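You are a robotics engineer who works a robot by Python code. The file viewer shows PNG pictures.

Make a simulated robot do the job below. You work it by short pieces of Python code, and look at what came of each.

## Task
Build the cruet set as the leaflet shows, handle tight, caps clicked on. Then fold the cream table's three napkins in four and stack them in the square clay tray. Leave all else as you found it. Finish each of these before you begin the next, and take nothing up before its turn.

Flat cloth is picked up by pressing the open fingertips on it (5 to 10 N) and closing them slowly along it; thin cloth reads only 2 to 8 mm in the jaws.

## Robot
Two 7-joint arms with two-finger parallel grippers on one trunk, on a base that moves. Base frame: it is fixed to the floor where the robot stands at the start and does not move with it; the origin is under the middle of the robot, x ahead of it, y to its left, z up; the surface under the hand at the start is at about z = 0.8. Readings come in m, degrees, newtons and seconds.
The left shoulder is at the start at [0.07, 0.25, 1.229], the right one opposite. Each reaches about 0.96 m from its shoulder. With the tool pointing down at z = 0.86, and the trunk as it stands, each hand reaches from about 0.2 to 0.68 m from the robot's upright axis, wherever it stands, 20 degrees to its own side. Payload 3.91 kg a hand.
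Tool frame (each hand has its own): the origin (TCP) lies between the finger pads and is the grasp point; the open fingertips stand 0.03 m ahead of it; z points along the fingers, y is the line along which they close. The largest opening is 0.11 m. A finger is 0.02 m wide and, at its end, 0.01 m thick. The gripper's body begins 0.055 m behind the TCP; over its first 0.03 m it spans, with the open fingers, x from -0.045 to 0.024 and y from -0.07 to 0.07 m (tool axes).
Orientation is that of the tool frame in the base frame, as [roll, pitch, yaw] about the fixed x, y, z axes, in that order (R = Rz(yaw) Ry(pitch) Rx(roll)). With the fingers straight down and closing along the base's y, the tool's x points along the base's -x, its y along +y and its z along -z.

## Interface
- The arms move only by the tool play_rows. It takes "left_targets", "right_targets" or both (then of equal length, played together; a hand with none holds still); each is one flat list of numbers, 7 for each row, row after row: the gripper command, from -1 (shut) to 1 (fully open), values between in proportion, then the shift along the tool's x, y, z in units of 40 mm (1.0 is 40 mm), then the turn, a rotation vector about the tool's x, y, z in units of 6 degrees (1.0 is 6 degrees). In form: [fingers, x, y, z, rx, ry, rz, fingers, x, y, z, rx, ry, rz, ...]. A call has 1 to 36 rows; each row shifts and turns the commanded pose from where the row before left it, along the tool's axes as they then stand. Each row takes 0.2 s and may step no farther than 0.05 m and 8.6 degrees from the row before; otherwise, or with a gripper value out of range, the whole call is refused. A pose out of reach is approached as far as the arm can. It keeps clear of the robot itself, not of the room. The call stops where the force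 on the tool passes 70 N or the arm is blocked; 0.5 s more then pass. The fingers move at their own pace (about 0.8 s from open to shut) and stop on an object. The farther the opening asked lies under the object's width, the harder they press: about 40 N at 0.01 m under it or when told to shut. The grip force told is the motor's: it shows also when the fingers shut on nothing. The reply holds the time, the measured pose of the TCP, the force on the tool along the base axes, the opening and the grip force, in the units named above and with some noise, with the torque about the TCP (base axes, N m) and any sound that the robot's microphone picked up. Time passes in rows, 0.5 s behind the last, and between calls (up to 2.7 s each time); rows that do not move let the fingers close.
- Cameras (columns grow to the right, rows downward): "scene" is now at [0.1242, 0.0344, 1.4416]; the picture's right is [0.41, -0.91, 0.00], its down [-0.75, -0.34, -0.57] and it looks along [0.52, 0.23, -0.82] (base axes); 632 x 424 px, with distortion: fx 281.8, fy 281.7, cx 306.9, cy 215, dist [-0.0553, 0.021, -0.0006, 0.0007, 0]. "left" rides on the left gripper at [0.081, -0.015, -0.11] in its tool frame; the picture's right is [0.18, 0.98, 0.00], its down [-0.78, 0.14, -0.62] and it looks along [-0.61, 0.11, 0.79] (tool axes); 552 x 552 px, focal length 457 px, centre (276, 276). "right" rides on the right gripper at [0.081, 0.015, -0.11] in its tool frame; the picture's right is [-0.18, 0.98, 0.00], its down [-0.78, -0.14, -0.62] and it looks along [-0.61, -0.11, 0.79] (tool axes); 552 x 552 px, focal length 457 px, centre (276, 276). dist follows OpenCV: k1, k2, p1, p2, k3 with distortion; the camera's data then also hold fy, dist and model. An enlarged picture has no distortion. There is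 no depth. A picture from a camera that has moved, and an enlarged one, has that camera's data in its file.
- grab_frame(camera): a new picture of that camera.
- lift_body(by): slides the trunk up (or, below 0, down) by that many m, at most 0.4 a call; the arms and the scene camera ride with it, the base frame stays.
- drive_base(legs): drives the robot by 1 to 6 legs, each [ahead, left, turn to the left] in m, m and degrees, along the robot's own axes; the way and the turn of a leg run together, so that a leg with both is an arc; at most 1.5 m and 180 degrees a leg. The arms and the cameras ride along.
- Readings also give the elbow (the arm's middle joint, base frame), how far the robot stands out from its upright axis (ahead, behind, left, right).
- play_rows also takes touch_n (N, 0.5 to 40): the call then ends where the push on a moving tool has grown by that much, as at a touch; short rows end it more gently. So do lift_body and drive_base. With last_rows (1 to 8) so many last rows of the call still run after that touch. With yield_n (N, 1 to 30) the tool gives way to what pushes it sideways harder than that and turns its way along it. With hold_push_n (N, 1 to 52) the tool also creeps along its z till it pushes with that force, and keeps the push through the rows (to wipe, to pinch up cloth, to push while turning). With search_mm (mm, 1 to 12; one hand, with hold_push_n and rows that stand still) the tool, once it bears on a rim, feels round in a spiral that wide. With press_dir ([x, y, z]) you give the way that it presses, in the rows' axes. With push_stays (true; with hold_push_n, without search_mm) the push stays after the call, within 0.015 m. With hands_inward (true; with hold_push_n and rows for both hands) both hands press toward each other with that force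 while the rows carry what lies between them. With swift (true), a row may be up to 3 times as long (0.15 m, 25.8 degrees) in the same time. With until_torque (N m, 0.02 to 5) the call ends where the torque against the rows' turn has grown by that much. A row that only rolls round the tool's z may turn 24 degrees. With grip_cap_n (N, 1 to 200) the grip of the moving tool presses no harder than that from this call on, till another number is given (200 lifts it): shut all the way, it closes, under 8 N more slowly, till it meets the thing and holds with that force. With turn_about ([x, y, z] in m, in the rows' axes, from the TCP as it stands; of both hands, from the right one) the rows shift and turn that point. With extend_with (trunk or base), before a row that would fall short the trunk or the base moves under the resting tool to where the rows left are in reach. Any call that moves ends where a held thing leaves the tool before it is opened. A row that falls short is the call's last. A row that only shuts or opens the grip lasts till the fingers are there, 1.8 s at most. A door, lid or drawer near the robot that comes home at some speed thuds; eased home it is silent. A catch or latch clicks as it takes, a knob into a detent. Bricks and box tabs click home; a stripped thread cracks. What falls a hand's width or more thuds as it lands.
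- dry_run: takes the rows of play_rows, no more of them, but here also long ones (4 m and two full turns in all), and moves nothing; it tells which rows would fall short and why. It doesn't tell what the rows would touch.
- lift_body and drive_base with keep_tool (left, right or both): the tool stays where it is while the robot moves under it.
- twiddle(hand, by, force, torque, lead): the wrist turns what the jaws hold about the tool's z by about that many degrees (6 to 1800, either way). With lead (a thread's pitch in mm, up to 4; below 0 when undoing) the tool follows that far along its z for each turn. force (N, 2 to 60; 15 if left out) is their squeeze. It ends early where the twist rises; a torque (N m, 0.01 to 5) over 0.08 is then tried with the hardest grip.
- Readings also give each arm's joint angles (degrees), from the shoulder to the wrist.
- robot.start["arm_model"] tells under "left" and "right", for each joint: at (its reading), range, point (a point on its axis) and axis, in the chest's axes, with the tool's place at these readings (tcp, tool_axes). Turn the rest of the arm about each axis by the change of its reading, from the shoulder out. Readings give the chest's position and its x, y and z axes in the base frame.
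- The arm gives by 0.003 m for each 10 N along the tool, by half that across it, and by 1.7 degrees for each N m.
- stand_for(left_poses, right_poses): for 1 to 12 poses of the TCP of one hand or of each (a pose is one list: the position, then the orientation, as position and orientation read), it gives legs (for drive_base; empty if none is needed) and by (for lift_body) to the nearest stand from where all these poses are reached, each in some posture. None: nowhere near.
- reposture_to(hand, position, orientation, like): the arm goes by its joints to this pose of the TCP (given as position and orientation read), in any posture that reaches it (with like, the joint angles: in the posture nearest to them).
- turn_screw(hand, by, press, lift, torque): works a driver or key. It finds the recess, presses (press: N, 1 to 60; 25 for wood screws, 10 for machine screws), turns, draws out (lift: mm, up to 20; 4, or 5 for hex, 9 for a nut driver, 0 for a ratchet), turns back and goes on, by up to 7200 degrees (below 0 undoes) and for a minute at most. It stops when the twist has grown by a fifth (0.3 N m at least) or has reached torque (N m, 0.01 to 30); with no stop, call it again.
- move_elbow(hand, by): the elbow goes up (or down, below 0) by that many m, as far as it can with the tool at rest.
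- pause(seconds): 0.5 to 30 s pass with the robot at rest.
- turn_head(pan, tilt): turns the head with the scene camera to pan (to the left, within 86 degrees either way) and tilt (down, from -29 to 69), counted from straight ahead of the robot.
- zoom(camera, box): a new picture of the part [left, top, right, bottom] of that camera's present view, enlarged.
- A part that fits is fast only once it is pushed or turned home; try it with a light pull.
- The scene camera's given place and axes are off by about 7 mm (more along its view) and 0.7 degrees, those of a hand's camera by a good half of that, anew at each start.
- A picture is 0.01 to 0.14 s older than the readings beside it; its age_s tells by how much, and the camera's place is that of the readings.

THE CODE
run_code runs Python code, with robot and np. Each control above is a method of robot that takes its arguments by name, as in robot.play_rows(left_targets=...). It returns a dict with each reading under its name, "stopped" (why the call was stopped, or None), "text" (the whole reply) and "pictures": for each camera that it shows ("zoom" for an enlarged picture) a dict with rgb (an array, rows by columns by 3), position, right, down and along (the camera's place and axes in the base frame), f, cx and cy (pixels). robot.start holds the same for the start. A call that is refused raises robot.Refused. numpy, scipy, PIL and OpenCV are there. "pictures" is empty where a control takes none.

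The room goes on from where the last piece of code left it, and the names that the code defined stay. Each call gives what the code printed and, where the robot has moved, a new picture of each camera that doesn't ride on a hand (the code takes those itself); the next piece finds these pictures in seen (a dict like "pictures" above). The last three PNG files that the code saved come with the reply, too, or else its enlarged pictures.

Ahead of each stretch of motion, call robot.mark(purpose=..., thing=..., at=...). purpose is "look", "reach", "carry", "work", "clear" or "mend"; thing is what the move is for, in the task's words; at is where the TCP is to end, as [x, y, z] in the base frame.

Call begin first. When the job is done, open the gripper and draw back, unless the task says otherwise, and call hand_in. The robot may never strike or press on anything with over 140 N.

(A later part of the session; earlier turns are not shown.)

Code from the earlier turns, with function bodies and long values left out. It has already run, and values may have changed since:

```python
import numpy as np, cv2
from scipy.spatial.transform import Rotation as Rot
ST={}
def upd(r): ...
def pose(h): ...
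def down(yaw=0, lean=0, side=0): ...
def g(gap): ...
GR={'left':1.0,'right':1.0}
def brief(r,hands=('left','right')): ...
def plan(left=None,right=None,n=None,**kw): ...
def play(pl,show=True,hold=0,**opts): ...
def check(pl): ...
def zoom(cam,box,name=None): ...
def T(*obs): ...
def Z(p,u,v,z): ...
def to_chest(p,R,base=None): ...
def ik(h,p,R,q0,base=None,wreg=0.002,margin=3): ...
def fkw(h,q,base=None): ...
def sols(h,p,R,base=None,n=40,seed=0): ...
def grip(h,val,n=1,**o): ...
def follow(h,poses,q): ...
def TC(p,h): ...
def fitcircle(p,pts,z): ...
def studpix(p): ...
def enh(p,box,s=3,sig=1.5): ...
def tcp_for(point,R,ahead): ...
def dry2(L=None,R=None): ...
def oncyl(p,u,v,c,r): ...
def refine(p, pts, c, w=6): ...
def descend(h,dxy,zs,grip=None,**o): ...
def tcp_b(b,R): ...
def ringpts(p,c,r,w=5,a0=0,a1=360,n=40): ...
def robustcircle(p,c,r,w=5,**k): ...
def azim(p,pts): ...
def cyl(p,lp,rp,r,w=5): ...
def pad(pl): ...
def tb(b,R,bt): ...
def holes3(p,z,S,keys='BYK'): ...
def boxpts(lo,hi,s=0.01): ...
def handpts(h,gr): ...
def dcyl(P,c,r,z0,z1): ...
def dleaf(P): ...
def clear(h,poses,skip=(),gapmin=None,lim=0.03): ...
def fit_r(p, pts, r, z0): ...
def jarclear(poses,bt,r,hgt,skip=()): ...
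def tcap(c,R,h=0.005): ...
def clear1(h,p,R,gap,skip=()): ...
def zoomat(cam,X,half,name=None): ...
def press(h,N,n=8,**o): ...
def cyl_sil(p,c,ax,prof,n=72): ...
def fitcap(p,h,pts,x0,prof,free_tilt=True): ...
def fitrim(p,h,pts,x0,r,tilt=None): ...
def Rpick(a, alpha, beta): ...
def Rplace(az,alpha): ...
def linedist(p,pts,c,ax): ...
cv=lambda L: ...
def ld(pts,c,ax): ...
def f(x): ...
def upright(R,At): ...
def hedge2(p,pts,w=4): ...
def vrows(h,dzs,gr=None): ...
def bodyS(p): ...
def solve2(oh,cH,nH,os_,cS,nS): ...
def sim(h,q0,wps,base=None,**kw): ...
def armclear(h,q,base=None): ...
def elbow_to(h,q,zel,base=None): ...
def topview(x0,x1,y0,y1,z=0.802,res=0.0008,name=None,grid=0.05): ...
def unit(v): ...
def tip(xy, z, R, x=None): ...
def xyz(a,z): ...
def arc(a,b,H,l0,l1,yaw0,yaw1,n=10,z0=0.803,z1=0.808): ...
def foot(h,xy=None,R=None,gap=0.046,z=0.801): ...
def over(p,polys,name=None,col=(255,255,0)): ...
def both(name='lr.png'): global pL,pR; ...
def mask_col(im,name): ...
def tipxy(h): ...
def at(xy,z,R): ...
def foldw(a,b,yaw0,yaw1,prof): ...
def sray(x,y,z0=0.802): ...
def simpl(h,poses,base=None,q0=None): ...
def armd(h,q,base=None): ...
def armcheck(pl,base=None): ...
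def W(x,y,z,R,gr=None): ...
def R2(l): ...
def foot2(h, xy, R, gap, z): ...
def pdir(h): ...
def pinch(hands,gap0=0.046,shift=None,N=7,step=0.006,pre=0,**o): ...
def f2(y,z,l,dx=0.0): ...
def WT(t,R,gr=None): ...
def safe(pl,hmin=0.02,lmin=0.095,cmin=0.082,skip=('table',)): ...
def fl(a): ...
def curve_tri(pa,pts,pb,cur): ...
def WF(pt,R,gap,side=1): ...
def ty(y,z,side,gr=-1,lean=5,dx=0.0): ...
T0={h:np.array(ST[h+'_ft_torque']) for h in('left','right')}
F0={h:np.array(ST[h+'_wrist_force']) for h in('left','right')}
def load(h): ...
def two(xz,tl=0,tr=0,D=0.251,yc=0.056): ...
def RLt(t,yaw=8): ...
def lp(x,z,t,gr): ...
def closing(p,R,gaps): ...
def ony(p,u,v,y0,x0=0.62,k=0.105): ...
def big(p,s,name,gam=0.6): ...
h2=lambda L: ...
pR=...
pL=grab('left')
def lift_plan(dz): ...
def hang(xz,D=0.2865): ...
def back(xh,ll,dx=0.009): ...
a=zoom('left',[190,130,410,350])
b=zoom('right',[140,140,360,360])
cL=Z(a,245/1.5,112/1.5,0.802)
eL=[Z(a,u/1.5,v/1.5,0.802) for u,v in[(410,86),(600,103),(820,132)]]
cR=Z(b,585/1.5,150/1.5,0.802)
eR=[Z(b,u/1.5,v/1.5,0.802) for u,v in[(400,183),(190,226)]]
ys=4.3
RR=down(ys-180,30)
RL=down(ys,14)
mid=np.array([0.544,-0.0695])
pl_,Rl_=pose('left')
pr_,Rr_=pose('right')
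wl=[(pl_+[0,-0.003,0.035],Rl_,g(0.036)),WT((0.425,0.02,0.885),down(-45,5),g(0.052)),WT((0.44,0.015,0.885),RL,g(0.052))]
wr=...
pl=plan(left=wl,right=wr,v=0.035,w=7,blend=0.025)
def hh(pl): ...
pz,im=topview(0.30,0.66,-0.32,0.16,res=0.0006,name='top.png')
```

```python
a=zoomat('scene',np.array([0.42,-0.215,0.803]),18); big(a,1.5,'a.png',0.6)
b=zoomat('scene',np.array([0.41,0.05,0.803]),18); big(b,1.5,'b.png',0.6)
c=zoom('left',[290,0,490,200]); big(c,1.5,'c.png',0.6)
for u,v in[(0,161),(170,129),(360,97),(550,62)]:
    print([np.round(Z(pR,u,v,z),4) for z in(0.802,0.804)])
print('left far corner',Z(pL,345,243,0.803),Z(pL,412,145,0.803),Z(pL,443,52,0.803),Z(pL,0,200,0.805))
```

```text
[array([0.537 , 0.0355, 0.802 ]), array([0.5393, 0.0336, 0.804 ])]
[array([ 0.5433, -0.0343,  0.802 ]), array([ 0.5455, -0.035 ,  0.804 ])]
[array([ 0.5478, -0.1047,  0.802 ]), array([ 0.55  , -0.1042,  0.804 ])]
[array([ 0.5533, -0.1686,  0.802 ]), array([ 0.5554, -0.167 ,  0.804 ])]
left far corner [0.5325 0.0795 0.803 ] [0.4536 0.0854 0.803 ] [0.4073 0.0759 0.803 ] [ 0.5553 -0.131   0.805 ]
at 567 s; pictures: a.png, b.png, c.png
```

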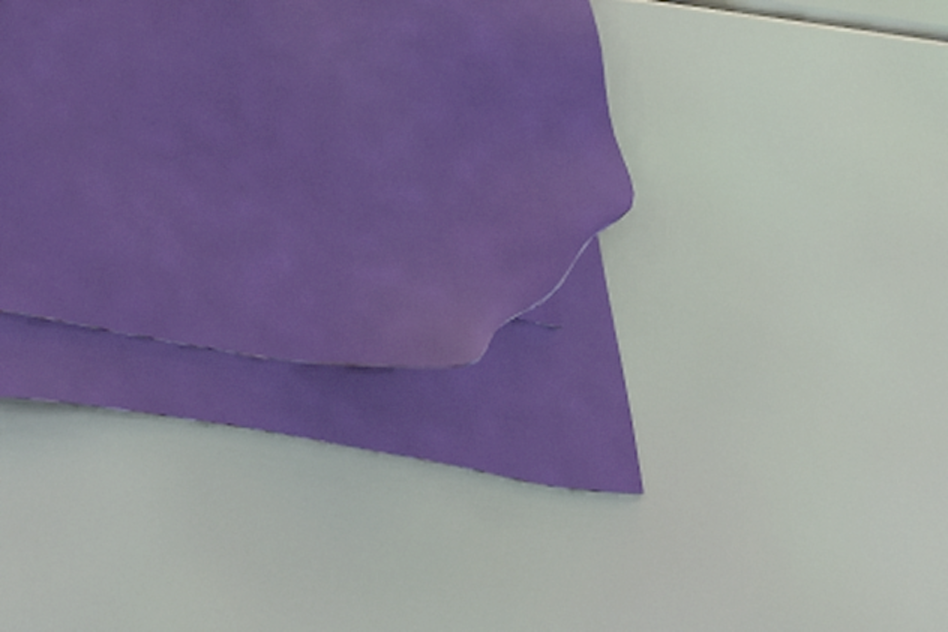

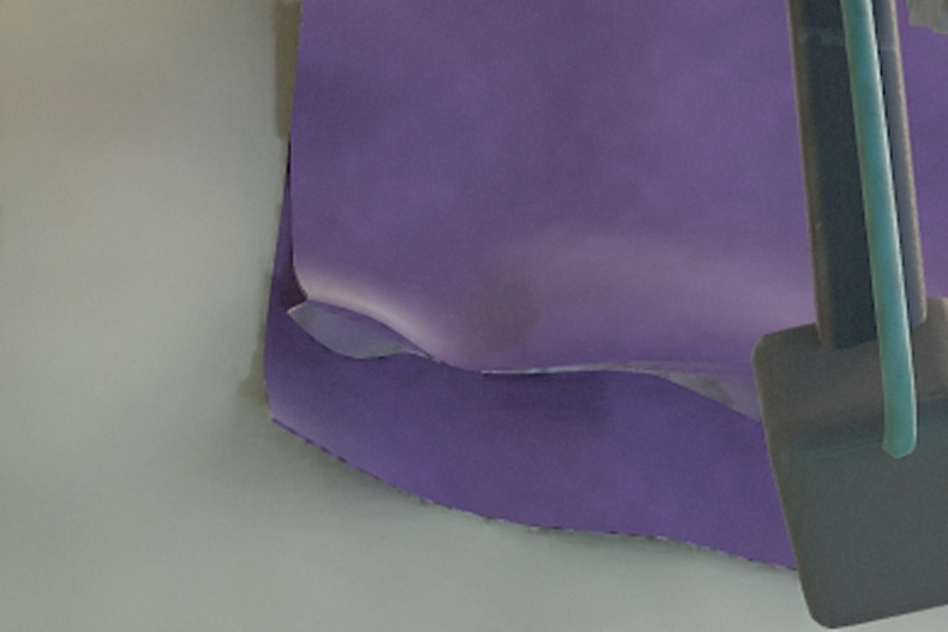

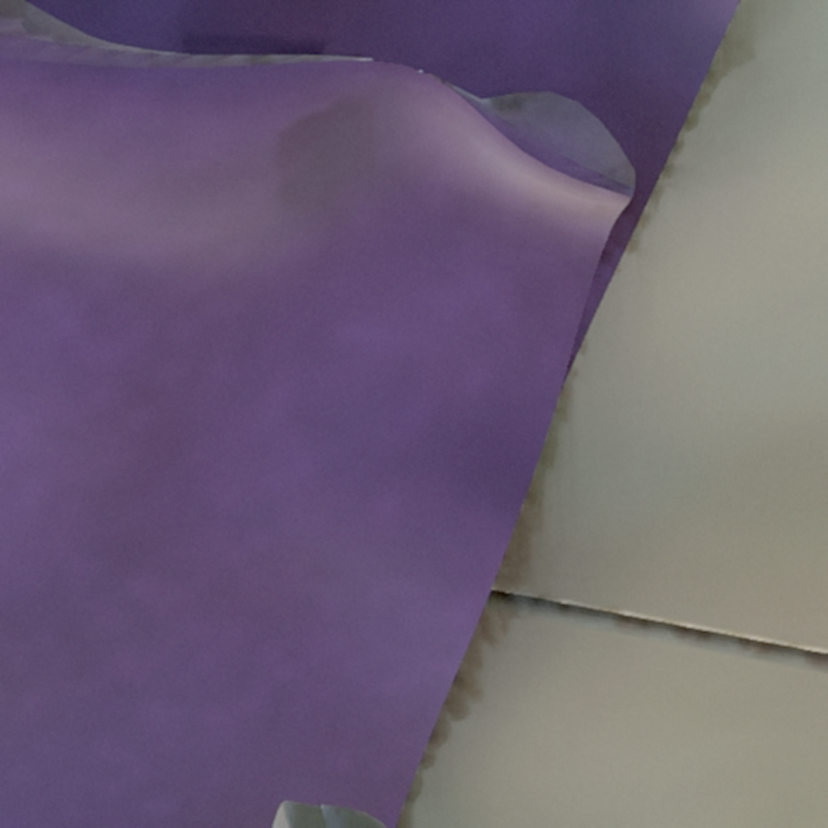

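```python
F0['right']=np.array(ST['right_wrist_force']); T0['right']=np.array(ST['right_ft_torque'])
mid=np.array([0.5405,-0.0695])
RR=down(ys-180,30)
robot.mark(purpose='reach',thing='purple napkin, middle of the folded edge',at=[float(x) for x in tip(mid,0.802,RR)])
pl=plan(right=[(tip(mid,0.8065,RR),RR,g(0.06))],v=0.012,blend=0.008)
if check(pl):
    r=play(pl)
    r=press('right',8,n=8)
    print(load('right'))
    both('lr.png')
```

```text
4 rows: every row is in reach
t 568.5 stopped: None
 right p [0.5468, -0.0687, 0.8365] o [179.6, 30.1, 4.0] F [0.0, -0.2, -0.4] T [-0.01, 0.03, 0.02] gap 0.0577 gf 0.1
    q [59.2, 11.8, -84.6, 57.3, -95.3, 95.5, 41.9] elbow [0.389, -0.3101, 1.1201]
 right joints allow a turn about the tool's z of: [130.0, -210.0]
t 570.9 stopped: None
 right p [0.5479, -0.0682, 0.8319] o [-179.9, 30.3, 4.4] F [-0.3, -0.3, 7.7] T [0.22, 0.11, 0.03] gap 0.0592 gf 0.0
    q [58.9, 11.2, -84.7, 55.8, -95.2, 95.1, 40.6] elbow [0.3889, -0.306, 1.1179]
 right joints allow a turn about the tool's z of: [130.0, -210.0]
(-0.0212, 8.3)
at 571 s; pictures: scene, lr.png
```

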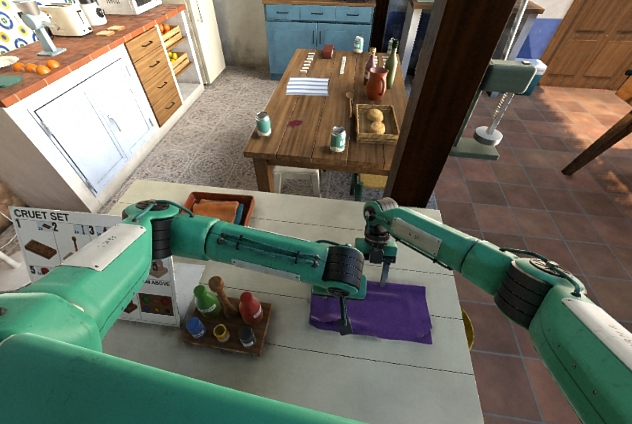

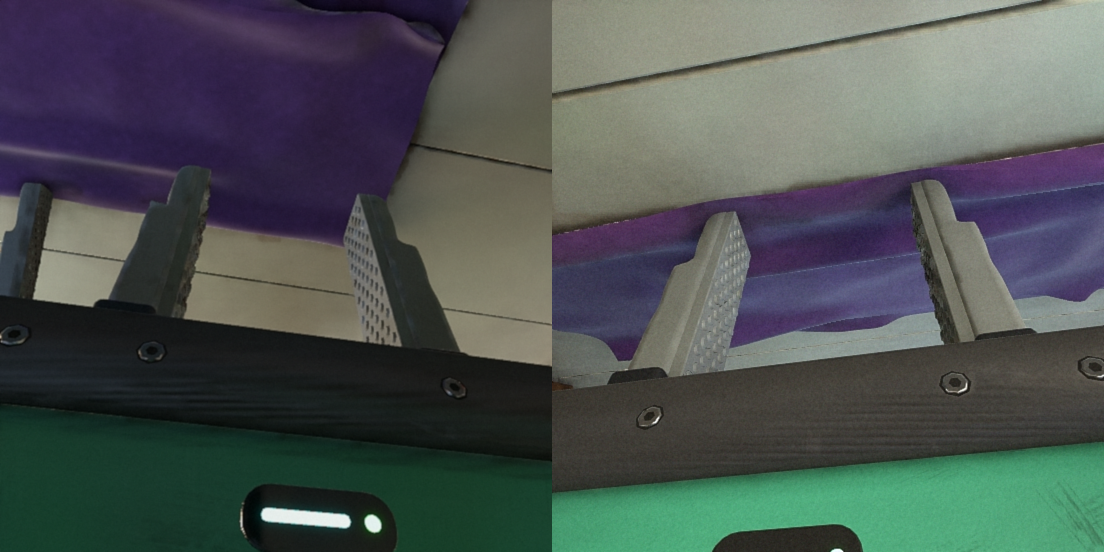

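```python
robot.mark(purpose='work',thing='purple napkin, pinch up the middle',at=[float(x) for x in pose('right')[0]])
p,R=pose('right')
rv=R.inv().apply([0.35,0,0])/6
r=upd(robot.play_rows(right_targets=[GR['right'],0,0,0,*[float(x) for x in rv]]+[GR['right'],0,0,0,0,0,0]*4,hold_push_n=8,press_dir=pdir('right'),turn_about=[0.01,0,0.03])); brief(r,['right'])
ld=load('right'); print(ld)
if abs(ld[0])<0.013 and ld[1]>5:
    rows=[]
    for gp in [0.053,0.046,0.039,0.032,0.025,0.018,0.011,0.004]: rows+=[g(gp),0,0,0,0,0,0]
    rows+=[-1,0,0,0,0,0,0]*2
    r=upd(robot.play_rows(right_targets=rows,hold_push_n=8,press_dir=pdir('right'))); GR['right']=-1; brief(r,['right'])
both('lr.png')
```

```text
t 572.1 stopped: None
 right p [0.5476, -0.0682, 0.8319] o [-179.6, 29.8, 4.6] F [0.4, -0.8, 7.0] T [0.0, 0.09, 0.04] gap 0.0592 gf 0.1
    q [58.9, 11.5, -84.6, 56.5, -95.4, 94.7, 40.8] elbow [0.3879, -0.3082, 1.1181]
 right joints allow a turn about the tool's z of: [130.0, -210.0]
(0.0048, 7.6)
t 590.1 stopped: None
 right p [0.5481, -0.0685, 0.8318] o [-179.9, 30.3, 4.3] F [-0.6, -0.9, 8.2] T [-0.04, 0.08, 0.02] gap 0.0026 gf 39.8
    q [59.0, 11.2, -84.7, 55.8, -95.1, 95.0, 40.6] elbow [0.389, -0.3061, 1.118]
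 right joints allow a turn about the tool's z of: [130.0, -210.0]
at 590 s; pictures: scene, lr.png
```

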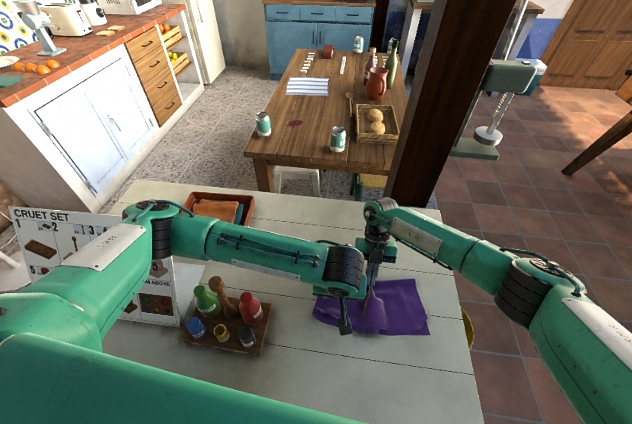

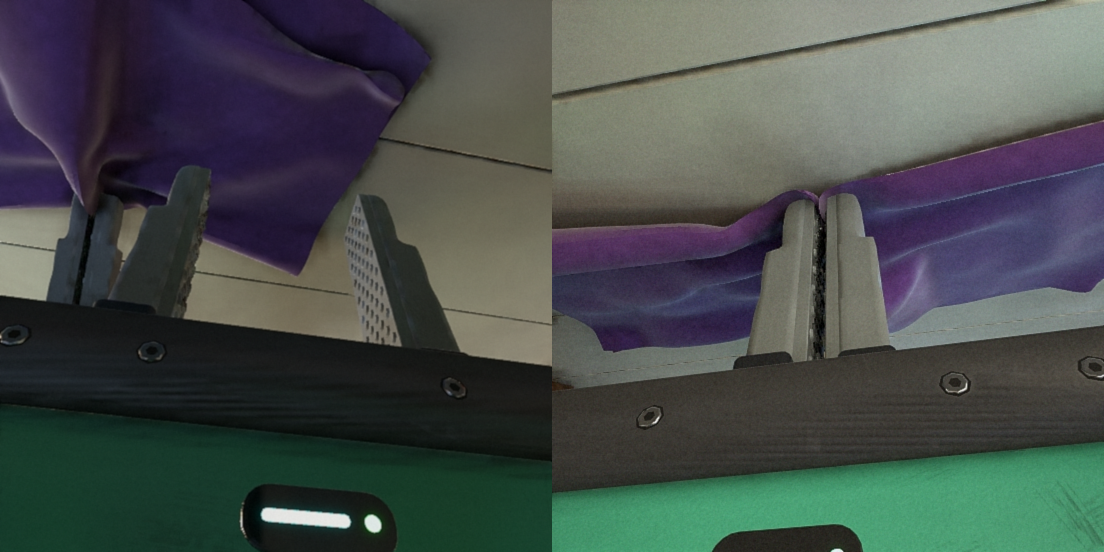

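```python
p,R=pose('right')
RL=down(ys,14)
tl=np.array([0.468,-0.0745])
wr=[(p+[0,0,0.035],R,-1)]
wl=[WT((tl[0]-0.010,tl[1],0.868),RL,g(0.052))]
pl=plan(left=wl,right=wr,v=0.02,blend=0.015)
print(hh(pl))
if safe(pl):
    robot.mark(purpose='reach',thing='purple napkin, ridge across its middle',at=[float(x) for x in WT((tl[0],tl[1],0.811),RL)[0]])
    r=play(pl,hold=1)
    both('lr.png')
    over(pL,foot('left',xy=tl,R=down(ys),gap=0.052,z=0.811),'ov.png')
    pz,im=topview(0.30,0.66,-0.32,0.16,res=0.0006,name='top.png')
```

```text
[0.082 0.082 0.079 0.073 0.068 0.063 0.061]
left clearances: {}
  arm: leaflet 0.124 (row 0) cruet 0.115 (row 6) err 0.00 end q [ 59.   9. -93.  97.  45. -88.  95.] elbow [0.39 0.29 1.12]
right clearances: {}
  arm: leaflet 0.524 (row 6) cruet 0.386 (row 0) err 0.00 end q [ 61.  13. -84.  60. -94.  98.  43.] elbow [ 0.4  -0.32  1.13]
7 rows: every row is in reach
SAFE
t 591.8 stopped: None
 left p [0.4515, -0.0761, 0.8973] o [179.8, 14.1, -175.9] F [0.9, 0.5, 1.1] T [-0.07, 0.15, -0.01] gap 0.0499 gf 0.0
    q [59.8, 8.2, -94.0, 97.3, 45.0, -87.7, 96.1] elbow [0.3909, 0.289, 1.119]
 right p [0.5468, -0.0699, 0.8631] o [-179.9, 30.2, 4.3] F [-0.1, -0.4, -0.5] T [0.0, 0.03, 0.01] gap 0.0026 gf 39.4
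    q [60.7, 13.5, -83.9, 61.4, -93.9, 97.3, 44.0] elbow [0.3931, -0.322, 1.1299]
 left joints allow a turn about the tool's z of: [290.0, -120.0]
 right joints allow a turn about the tool's z of: [130.0, -210.0]
at 592 s; pictures: scene, lr.png, ov.png, top.png
```

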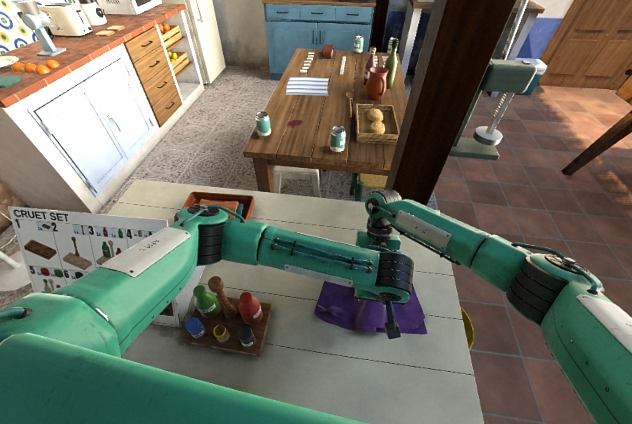

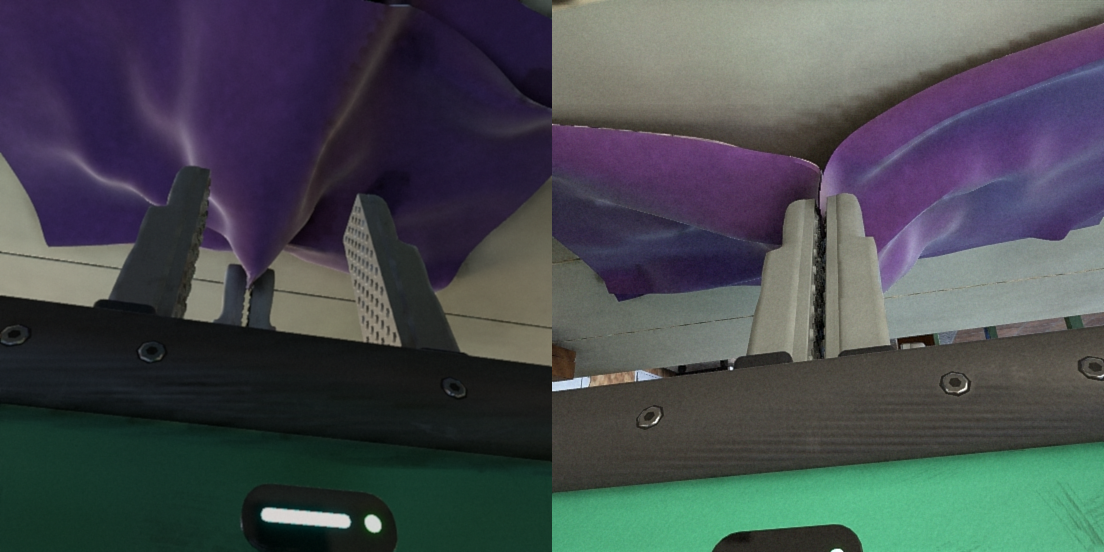

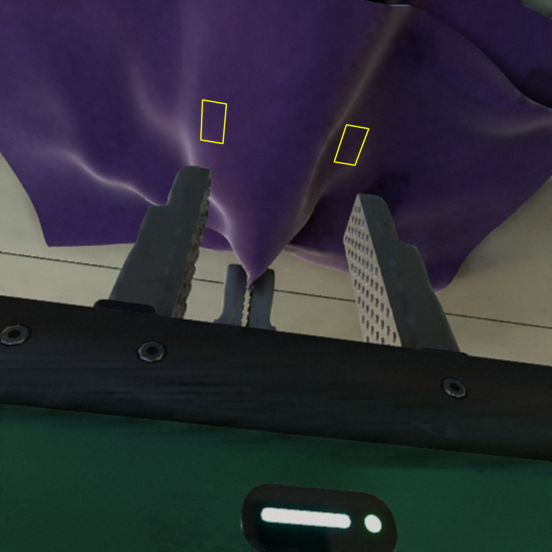

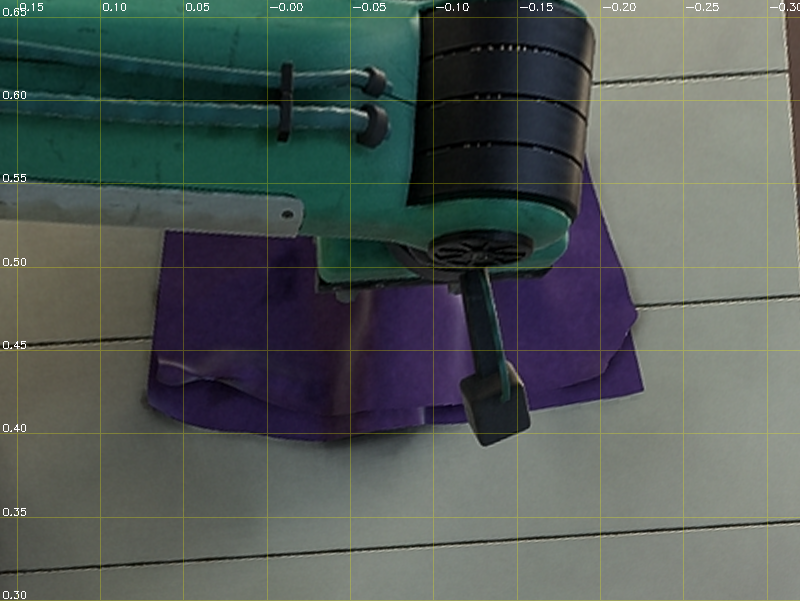

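```python
a=zoomat('scene',np.array([0.45,-0.075,0.81]),34); big(a,2,'a.png',0.55)
big(pL,2,'b.png',0.5)
for z in (0.815,0.825,0.835):
    print(z,[np.round(Z(pL,u,v,z),3) for u,v in[(188,130),(335,130),(175,10),(395,15),(215,200),(312,200)]])
```

```text
0.815 [array([ 0.474, -0.115,  0.815]), array([ 0.457, -0.054,  0.815]), array([ 0.427, -0.124,  0.815]), array([ 0.409, -0.049,  0.815]), array([ 0.512, -0.098,  0.815]), array([ 0.498, -0.051,  0.815])]
0.825 [array([ 0.467, -0.114,  0.825]), array([ 0.451, -0.057,  0.825]), array([ 0.422, -0.123,  0.825]), array([ 0.405, -0.052,  0.825]), array([ 0.502, -0.098,  0.825]), array([ 0.49 , -0.054,  0.825])]
0.835 [array([ 0.46 , -0.113,  0.835]), array([ 0.445, -0.059,  0.835]), array([ 0.418, -0.121,  0.835]), array([ 0.402, -0.055,  0.835]), array([ 0.493, -0.098,  0.835]), array([ 0.481, -0.057,  0.835])]
at 592 s; pictures: a.png, b.png
```

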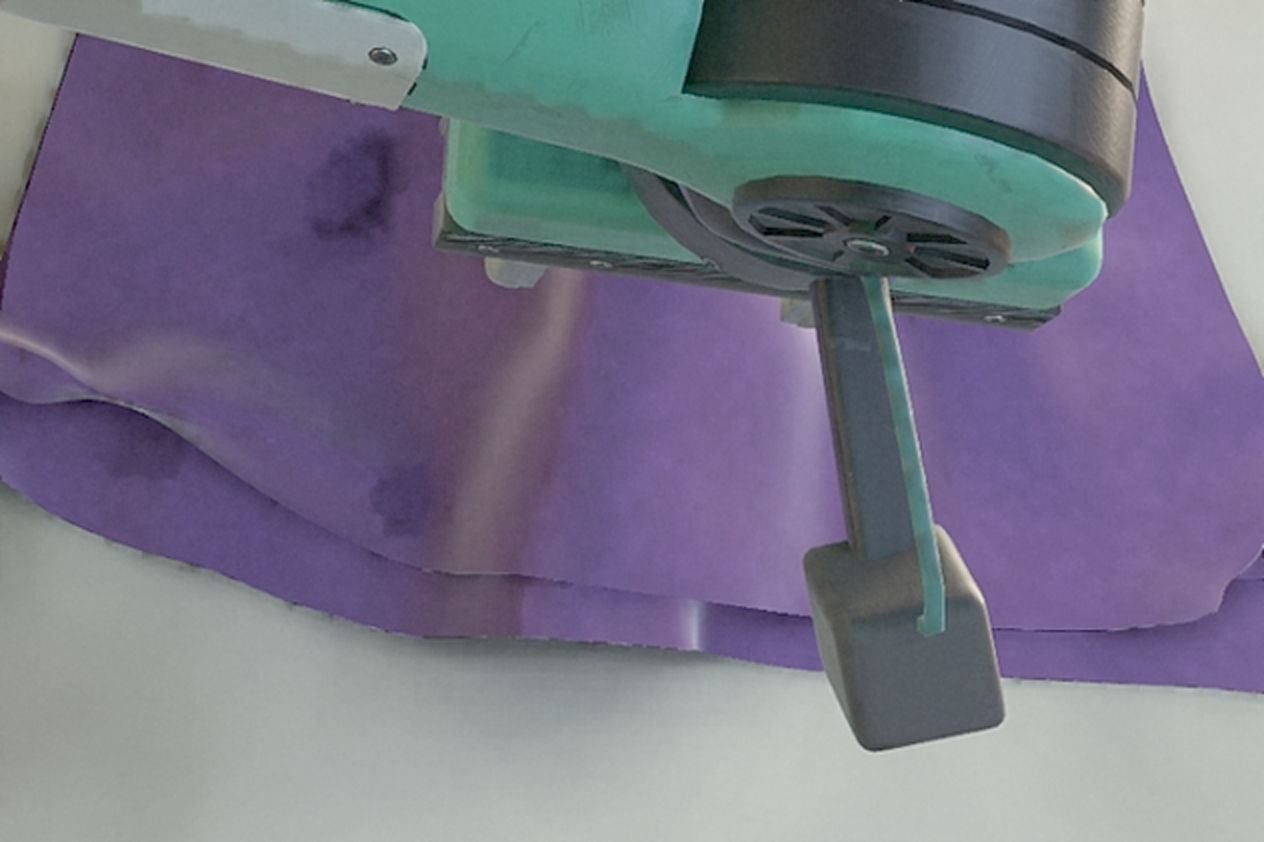

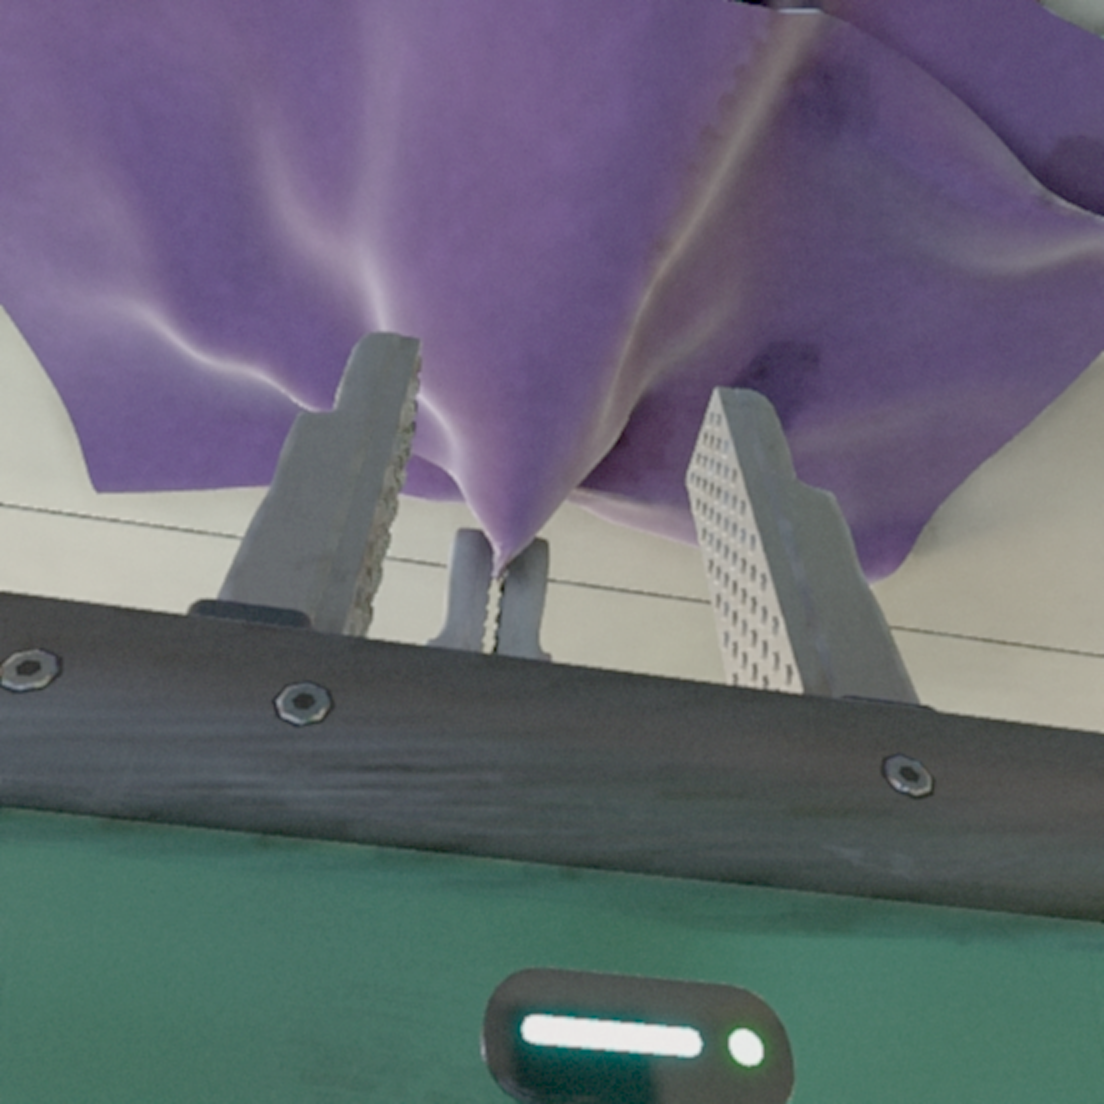

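```python
RL=down(6,14); tl=np.array([0.470,-0.0805])
pl=plan(left=[WT((tl[0]-0.005,tl[1],0.845),RL,g(0.076)),WT((tl[0],tl[1],0.811),RL,g(0.076))],v=0.016,blend=0.01)
print(hh({'left':pl['left'],'right':[(*pose('right'),-1)]*len(pl['left'])}))
if safe(pl):
    r=play(pl,hold=1)
    both('lr.png')
    a=zoomat('scene',np.array([0.45,-0.075,0.81]),34); big(a,2,'a.png',0.55)
```

```text
[0.057 0.048 0.045 0.045 0.044]
left clearances: {}
  arm: leaflet 0.170 (row 0) cruet 0.094 (row 4) err 0.00 end q [ 56.   7. -96.  89.  42. -81.  95.] elbow [0.38 0.28 1.1 ]
5 rows: every row is in reach
SAFE
t 593.4 stopped: None
 left p [0.4629, -0.0813, 0.8392] o [-179.8, 13.8, -173.8] F [1.2, 0.2, 1.1] T [-0.04, 0.18, 0.01] gap 0.0760 gf 0.1
    q [55.4, 6.5, -95.3, 88.9, 41.2, -82.0, 94.9] elbow [0.3758, 0.277, 1.0929]
 left joints allow a turn about the tool's z of: [290.0, -120.0]
at 593 s; pictures: scene, lr.png, a.png
```

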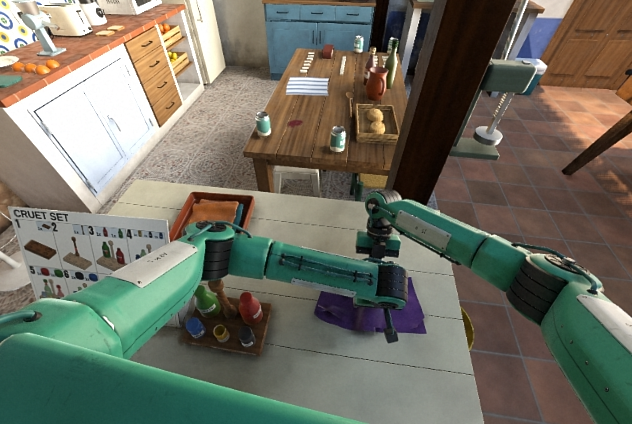

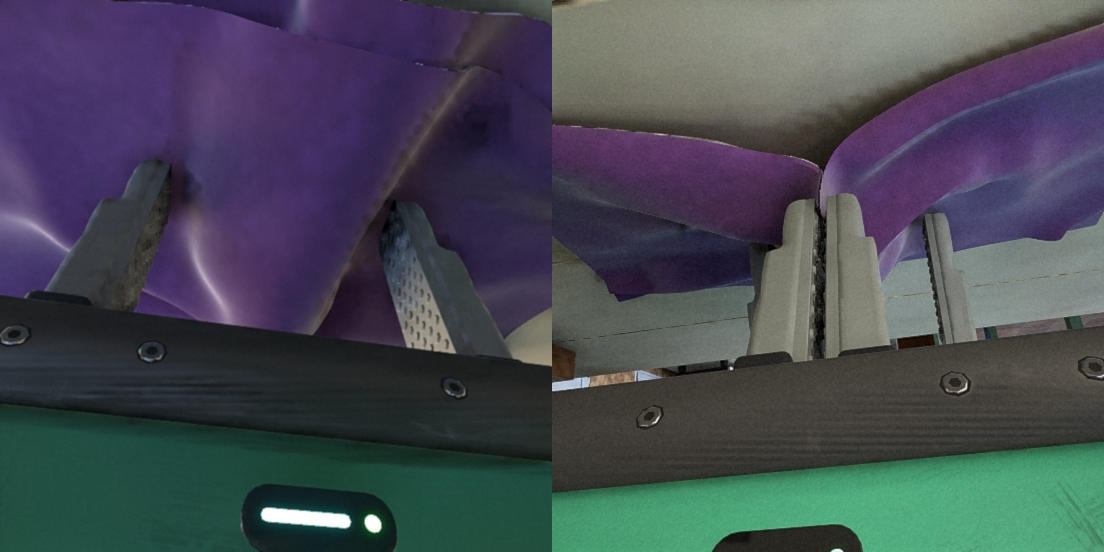

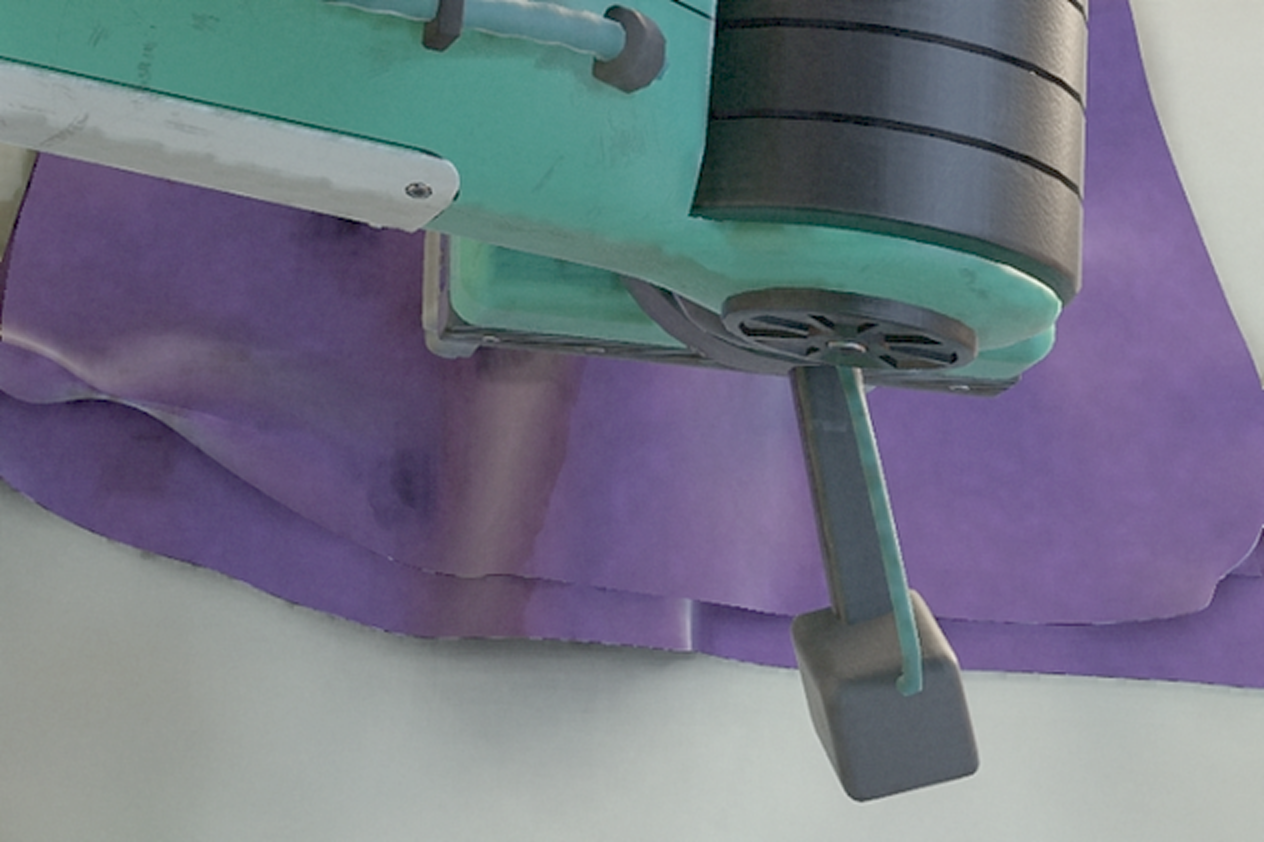

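```python
robot.mark(purpose='work',thing='purple napkin, take hold of the middle ridge',at=[float(x) for x in pose('left')[0]])
p,R=pose('left'); pr_,Rr_=pose('right')
p=WT((tl[0],tl[1],0.811),RL)[0]
gaps=[0.068,0.060,0.052,0.044,0.036,0.028]
pl={'left':closing(p,RL,gaps),'right':[(pr_+[0,-0.002*s,0.013*s],Rr_,-1) for s in(0.25,0.55,0.8,1,1,1)]}
if check(pl):
    r=play(pl)
    both('lr.png')
    a=zoomat('scene',np.array([0.45,-0.075,0.81]),34); big(a,2,'a.png',0.55)
```

```text
6 rows: every row is in reach
t 594.7 stopped: None
 left p [0.4625, -0.0806, 0.8406] o [-179.9, 14.1, -173.9] F [0.9, 0.4, 1.0] T [-0.05, 0.14, 0.0] gap 0.0278 gf 0.0
    q [56.3, 6.5, -96.2, 89.4, 41.7, -81.9, 95.7] elbow [0.379, 0.278, 1.0969]
 right p [0.5469, -0.0715, 0.8767] o [-179.9, 30.2, 4.3] F [0.2, -0.2, -0.8] T [-0.02, 0.06, 0.02] gap 0.0026 gf 40.1
    q [61.5, 14.4, -83.5, 63.3, -93.3, 98.3, 45.1] elbow [0.3941, -0.3278, 1.135]
 left joints allow a turn about the tool's z of: [290.0, -120.0]
 right joints allow a turn about the tool's z of: [130.0, -210.0]
at 595 s; pictures: scene, lr.png, a.png
```

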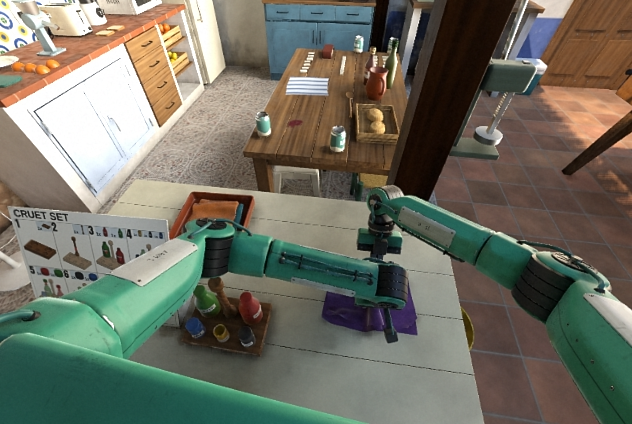

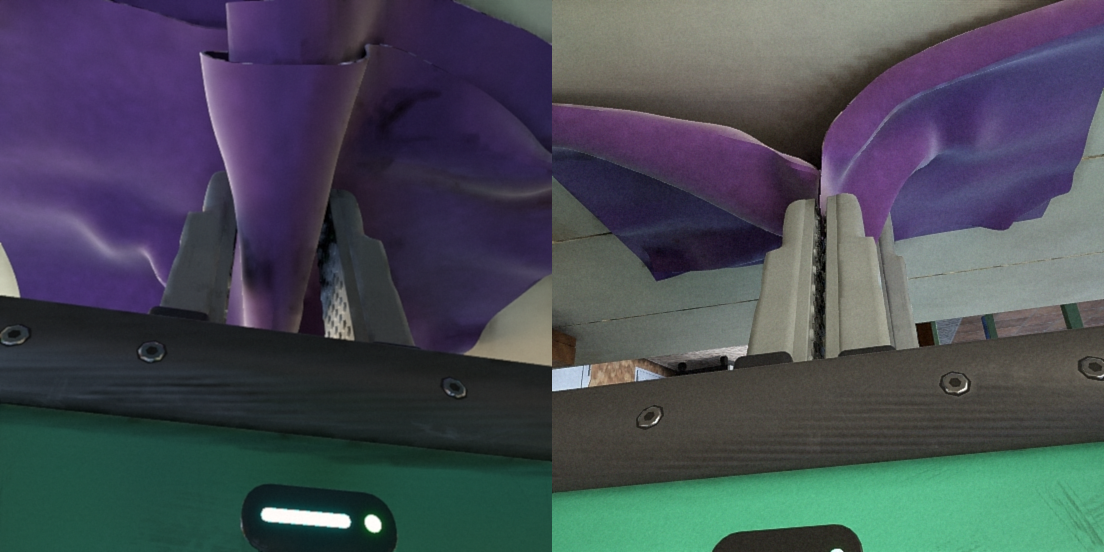

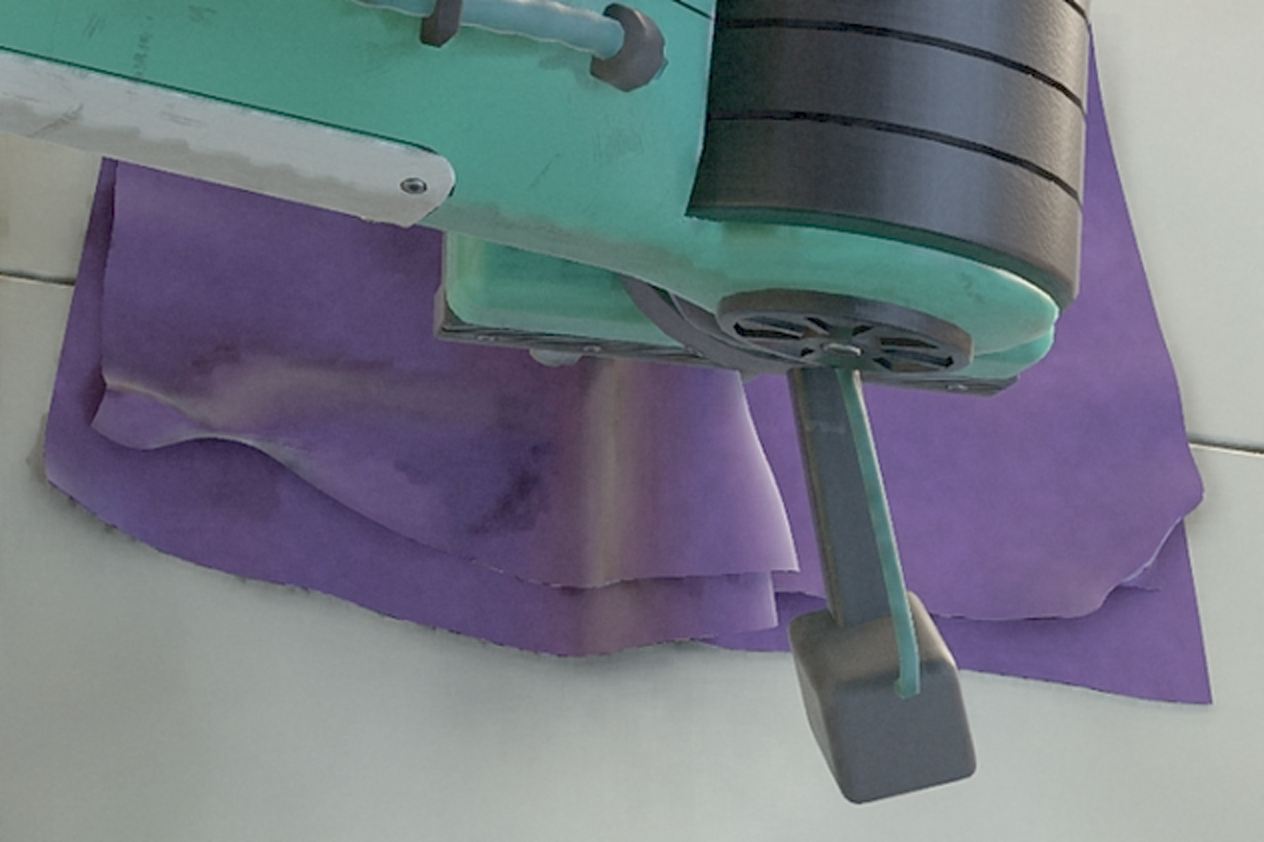

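```python
pl={'left':closing(p,RL,[0.021,0.014,0.007,0,0,0])}
r=play(pl); GR['left']=-1
both('lr.png')
pr_,Rr_=pose('right'); pl_,Rl_=pose('left')
zb=-Rr_.apply([0,0,1])
wr=[(pr_+zb*0.004,Rr_,g(0.022)),(pr_+zb*0.04+[0.01,0,0],Rr_,g(0.03)),(np.array([0.60,-0.25,0.95]),down(-172,12),g(0.05))]
plr=plan(right=wr,v=0.035,blend=0.02)
wl=[(pl_+[0,0,0.002],Rl_,-1),WT((0.474,-0.078,0.90),down(6,6),-1),WT((0.476,-0.076,0.965),down(6,0),-1)]
pll=plan(left=wl,v=0.022,blend=0.015)
print(len(plr['right']),len(pll['left']))
pl=pad({'right':plr['right'],'left':[(pl_,Rl_,-1)]*5+pll['left']})
print(hh(pl)); print(safe(pl))
```

```text
t 596.1 stopped: None
 left p [0.4627, -0.0816, 0.8407] o [-180.0, 14.0, -174.4] F [1.0, 0.2, 2.7] T [-0.02, 0.18, 0.01] gap 0.0026 gf 27.9
    q [56.3, 6.4, -96.1, 89.1, 41.9, -81.8, 95.1] elbow [0.3791, 0.2769, 1.097]
 left joints allow a turn about the tool's z of: [290.0, -120.0]
8 9
[0.052 0.06  0.063 0.065 0.067 0.074 0.068 0.067 0.062 0.058 0.056 0.055 0.055 0.054]
right clearances: {}
  arm: leaflet 0.529 (row 0) cruet 0.406 (row 0) err 0.00 end q [  67.   37.  -81.   80. -100.   92.   34.] elbow [ 0.36 -0.48  1.19]
left clearances: {}
  arm: leaflet 0.172 (row 8) cruet 0.094 (row 1) err 0.00 end q [ 66.   8. -82.  94.  66. -95.  89.] elbow [0.41 0.29 1.16]
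14 rows: every row is in reach
SAFE
True
at 596 s; pictures: scene, lr.png
```

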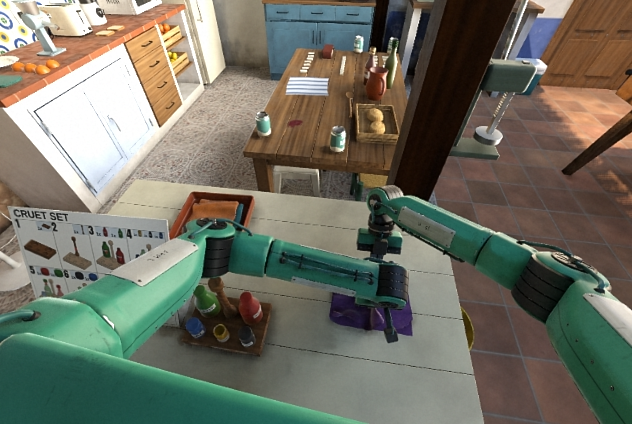

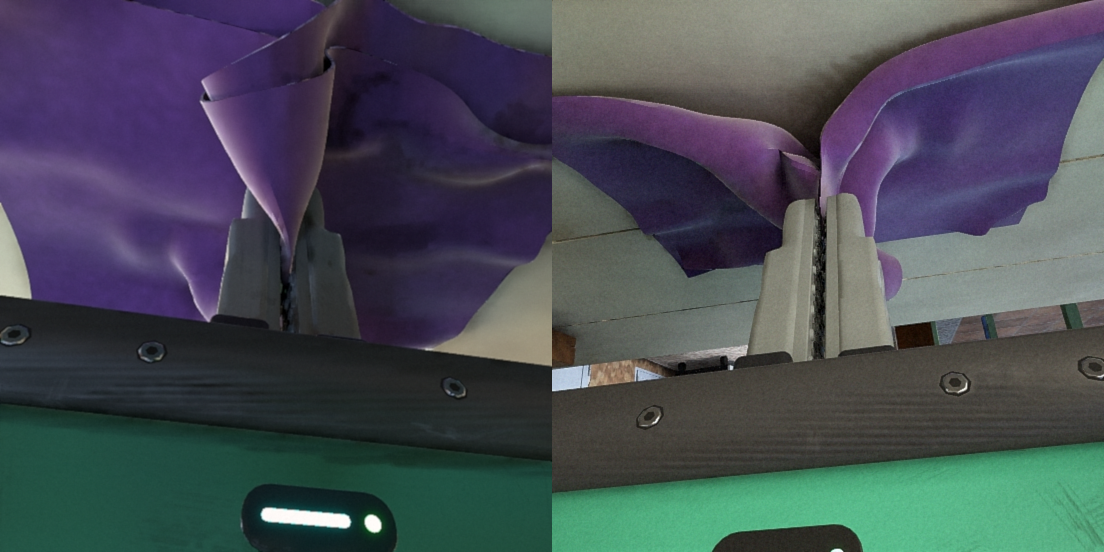

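```python
wr=[(pr_+zb*0.004,Rr_,g(0.024)),(pr_+zb*0.04+[0.01,0,0],Rr_,g(0.03)),(np.array([0.58,-0.25,0.95]),down(-210,15),g(0.05))]
plr=plan(right=wr,v=0.035,blend=0.02)
R_=[(pr_,Rr_*Rot.from_euler('x',0.2,degrees=True),g(0.018)),(pr_,Rr_,g(0.022))]+[(a_,b_,max(c_,g(0.022))) for a_,b_,c_ in plr['right']]
pl=pad({'right':R_,'left':[(pl_,Rl_,-1)]*7+pll['left']})
print(hh(pl))
if safe(pl):
    robot.mark(purpose='work',thing='purple napkin, second fold',at=[0.476,-0.076,0.995])
    r=play(pl,hold=2)
    both('lr.png')
    a=zoomat('scene',np.array([0.47,-0.075,0.89]),45); big(a,2,'a.png',0.55)
```

```text
[0.045 0.045 0.052 0.059 0.056 0.054 0.064 0.074 0.089 0.089 0.083 0.077 0.077 0.074 0.074 0.073]
right clearances: {}
  arm: leaflet 0.526 (row 1) cruet 0.397 (row 1) err 0.00 end q [ 63.  41. -75.  83. -96.  89.  70.] elbow [ 0.33 -0.5   1.18]
left clearances: {}
  arm: leaflet 0.172 (row 10) cruet 0.094 (row 1) err 0.00 end q [ 66.   8. -82.  94.  66. -95.  89.] elbow [0.41 0.29 1.16]
16 rows: every row is in reach
SAFE
t 599.8 stopped: None
 right p [0.5799, -0.2508, 0.95] o [-179.6, 14.8, -29.9] F [-0.1, -0.3, -0.3] T [0.03, 0.01, 0.03] gap 0.0484 gf 0.0
    q [62.9, 42.0, -75.7, 84.4, -95.4, 88.3, 70.0] elbow [0.3269, -0.5008, 1.184]
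 left p [0.4757, -0.0771, 0.9944] o [179.7, 0.0, -173.6] F [1.0, 0.1, 0.7] T [-0.02, 0.14, 0.0] gap 0.0026 gf 28.1
    q [65.3, 8.0, -81.8, 94.6, 65.7, -96.2, 89.9] elbow [0.411, 0.288, 1.156]
 left joints allow a turn about the tool's z of: [260.0, -90.0]
 right joints allow a turn about the tool's z of: [100.0, -240.0]
at 601 s; pictures: scene, lr.png, a.png
```

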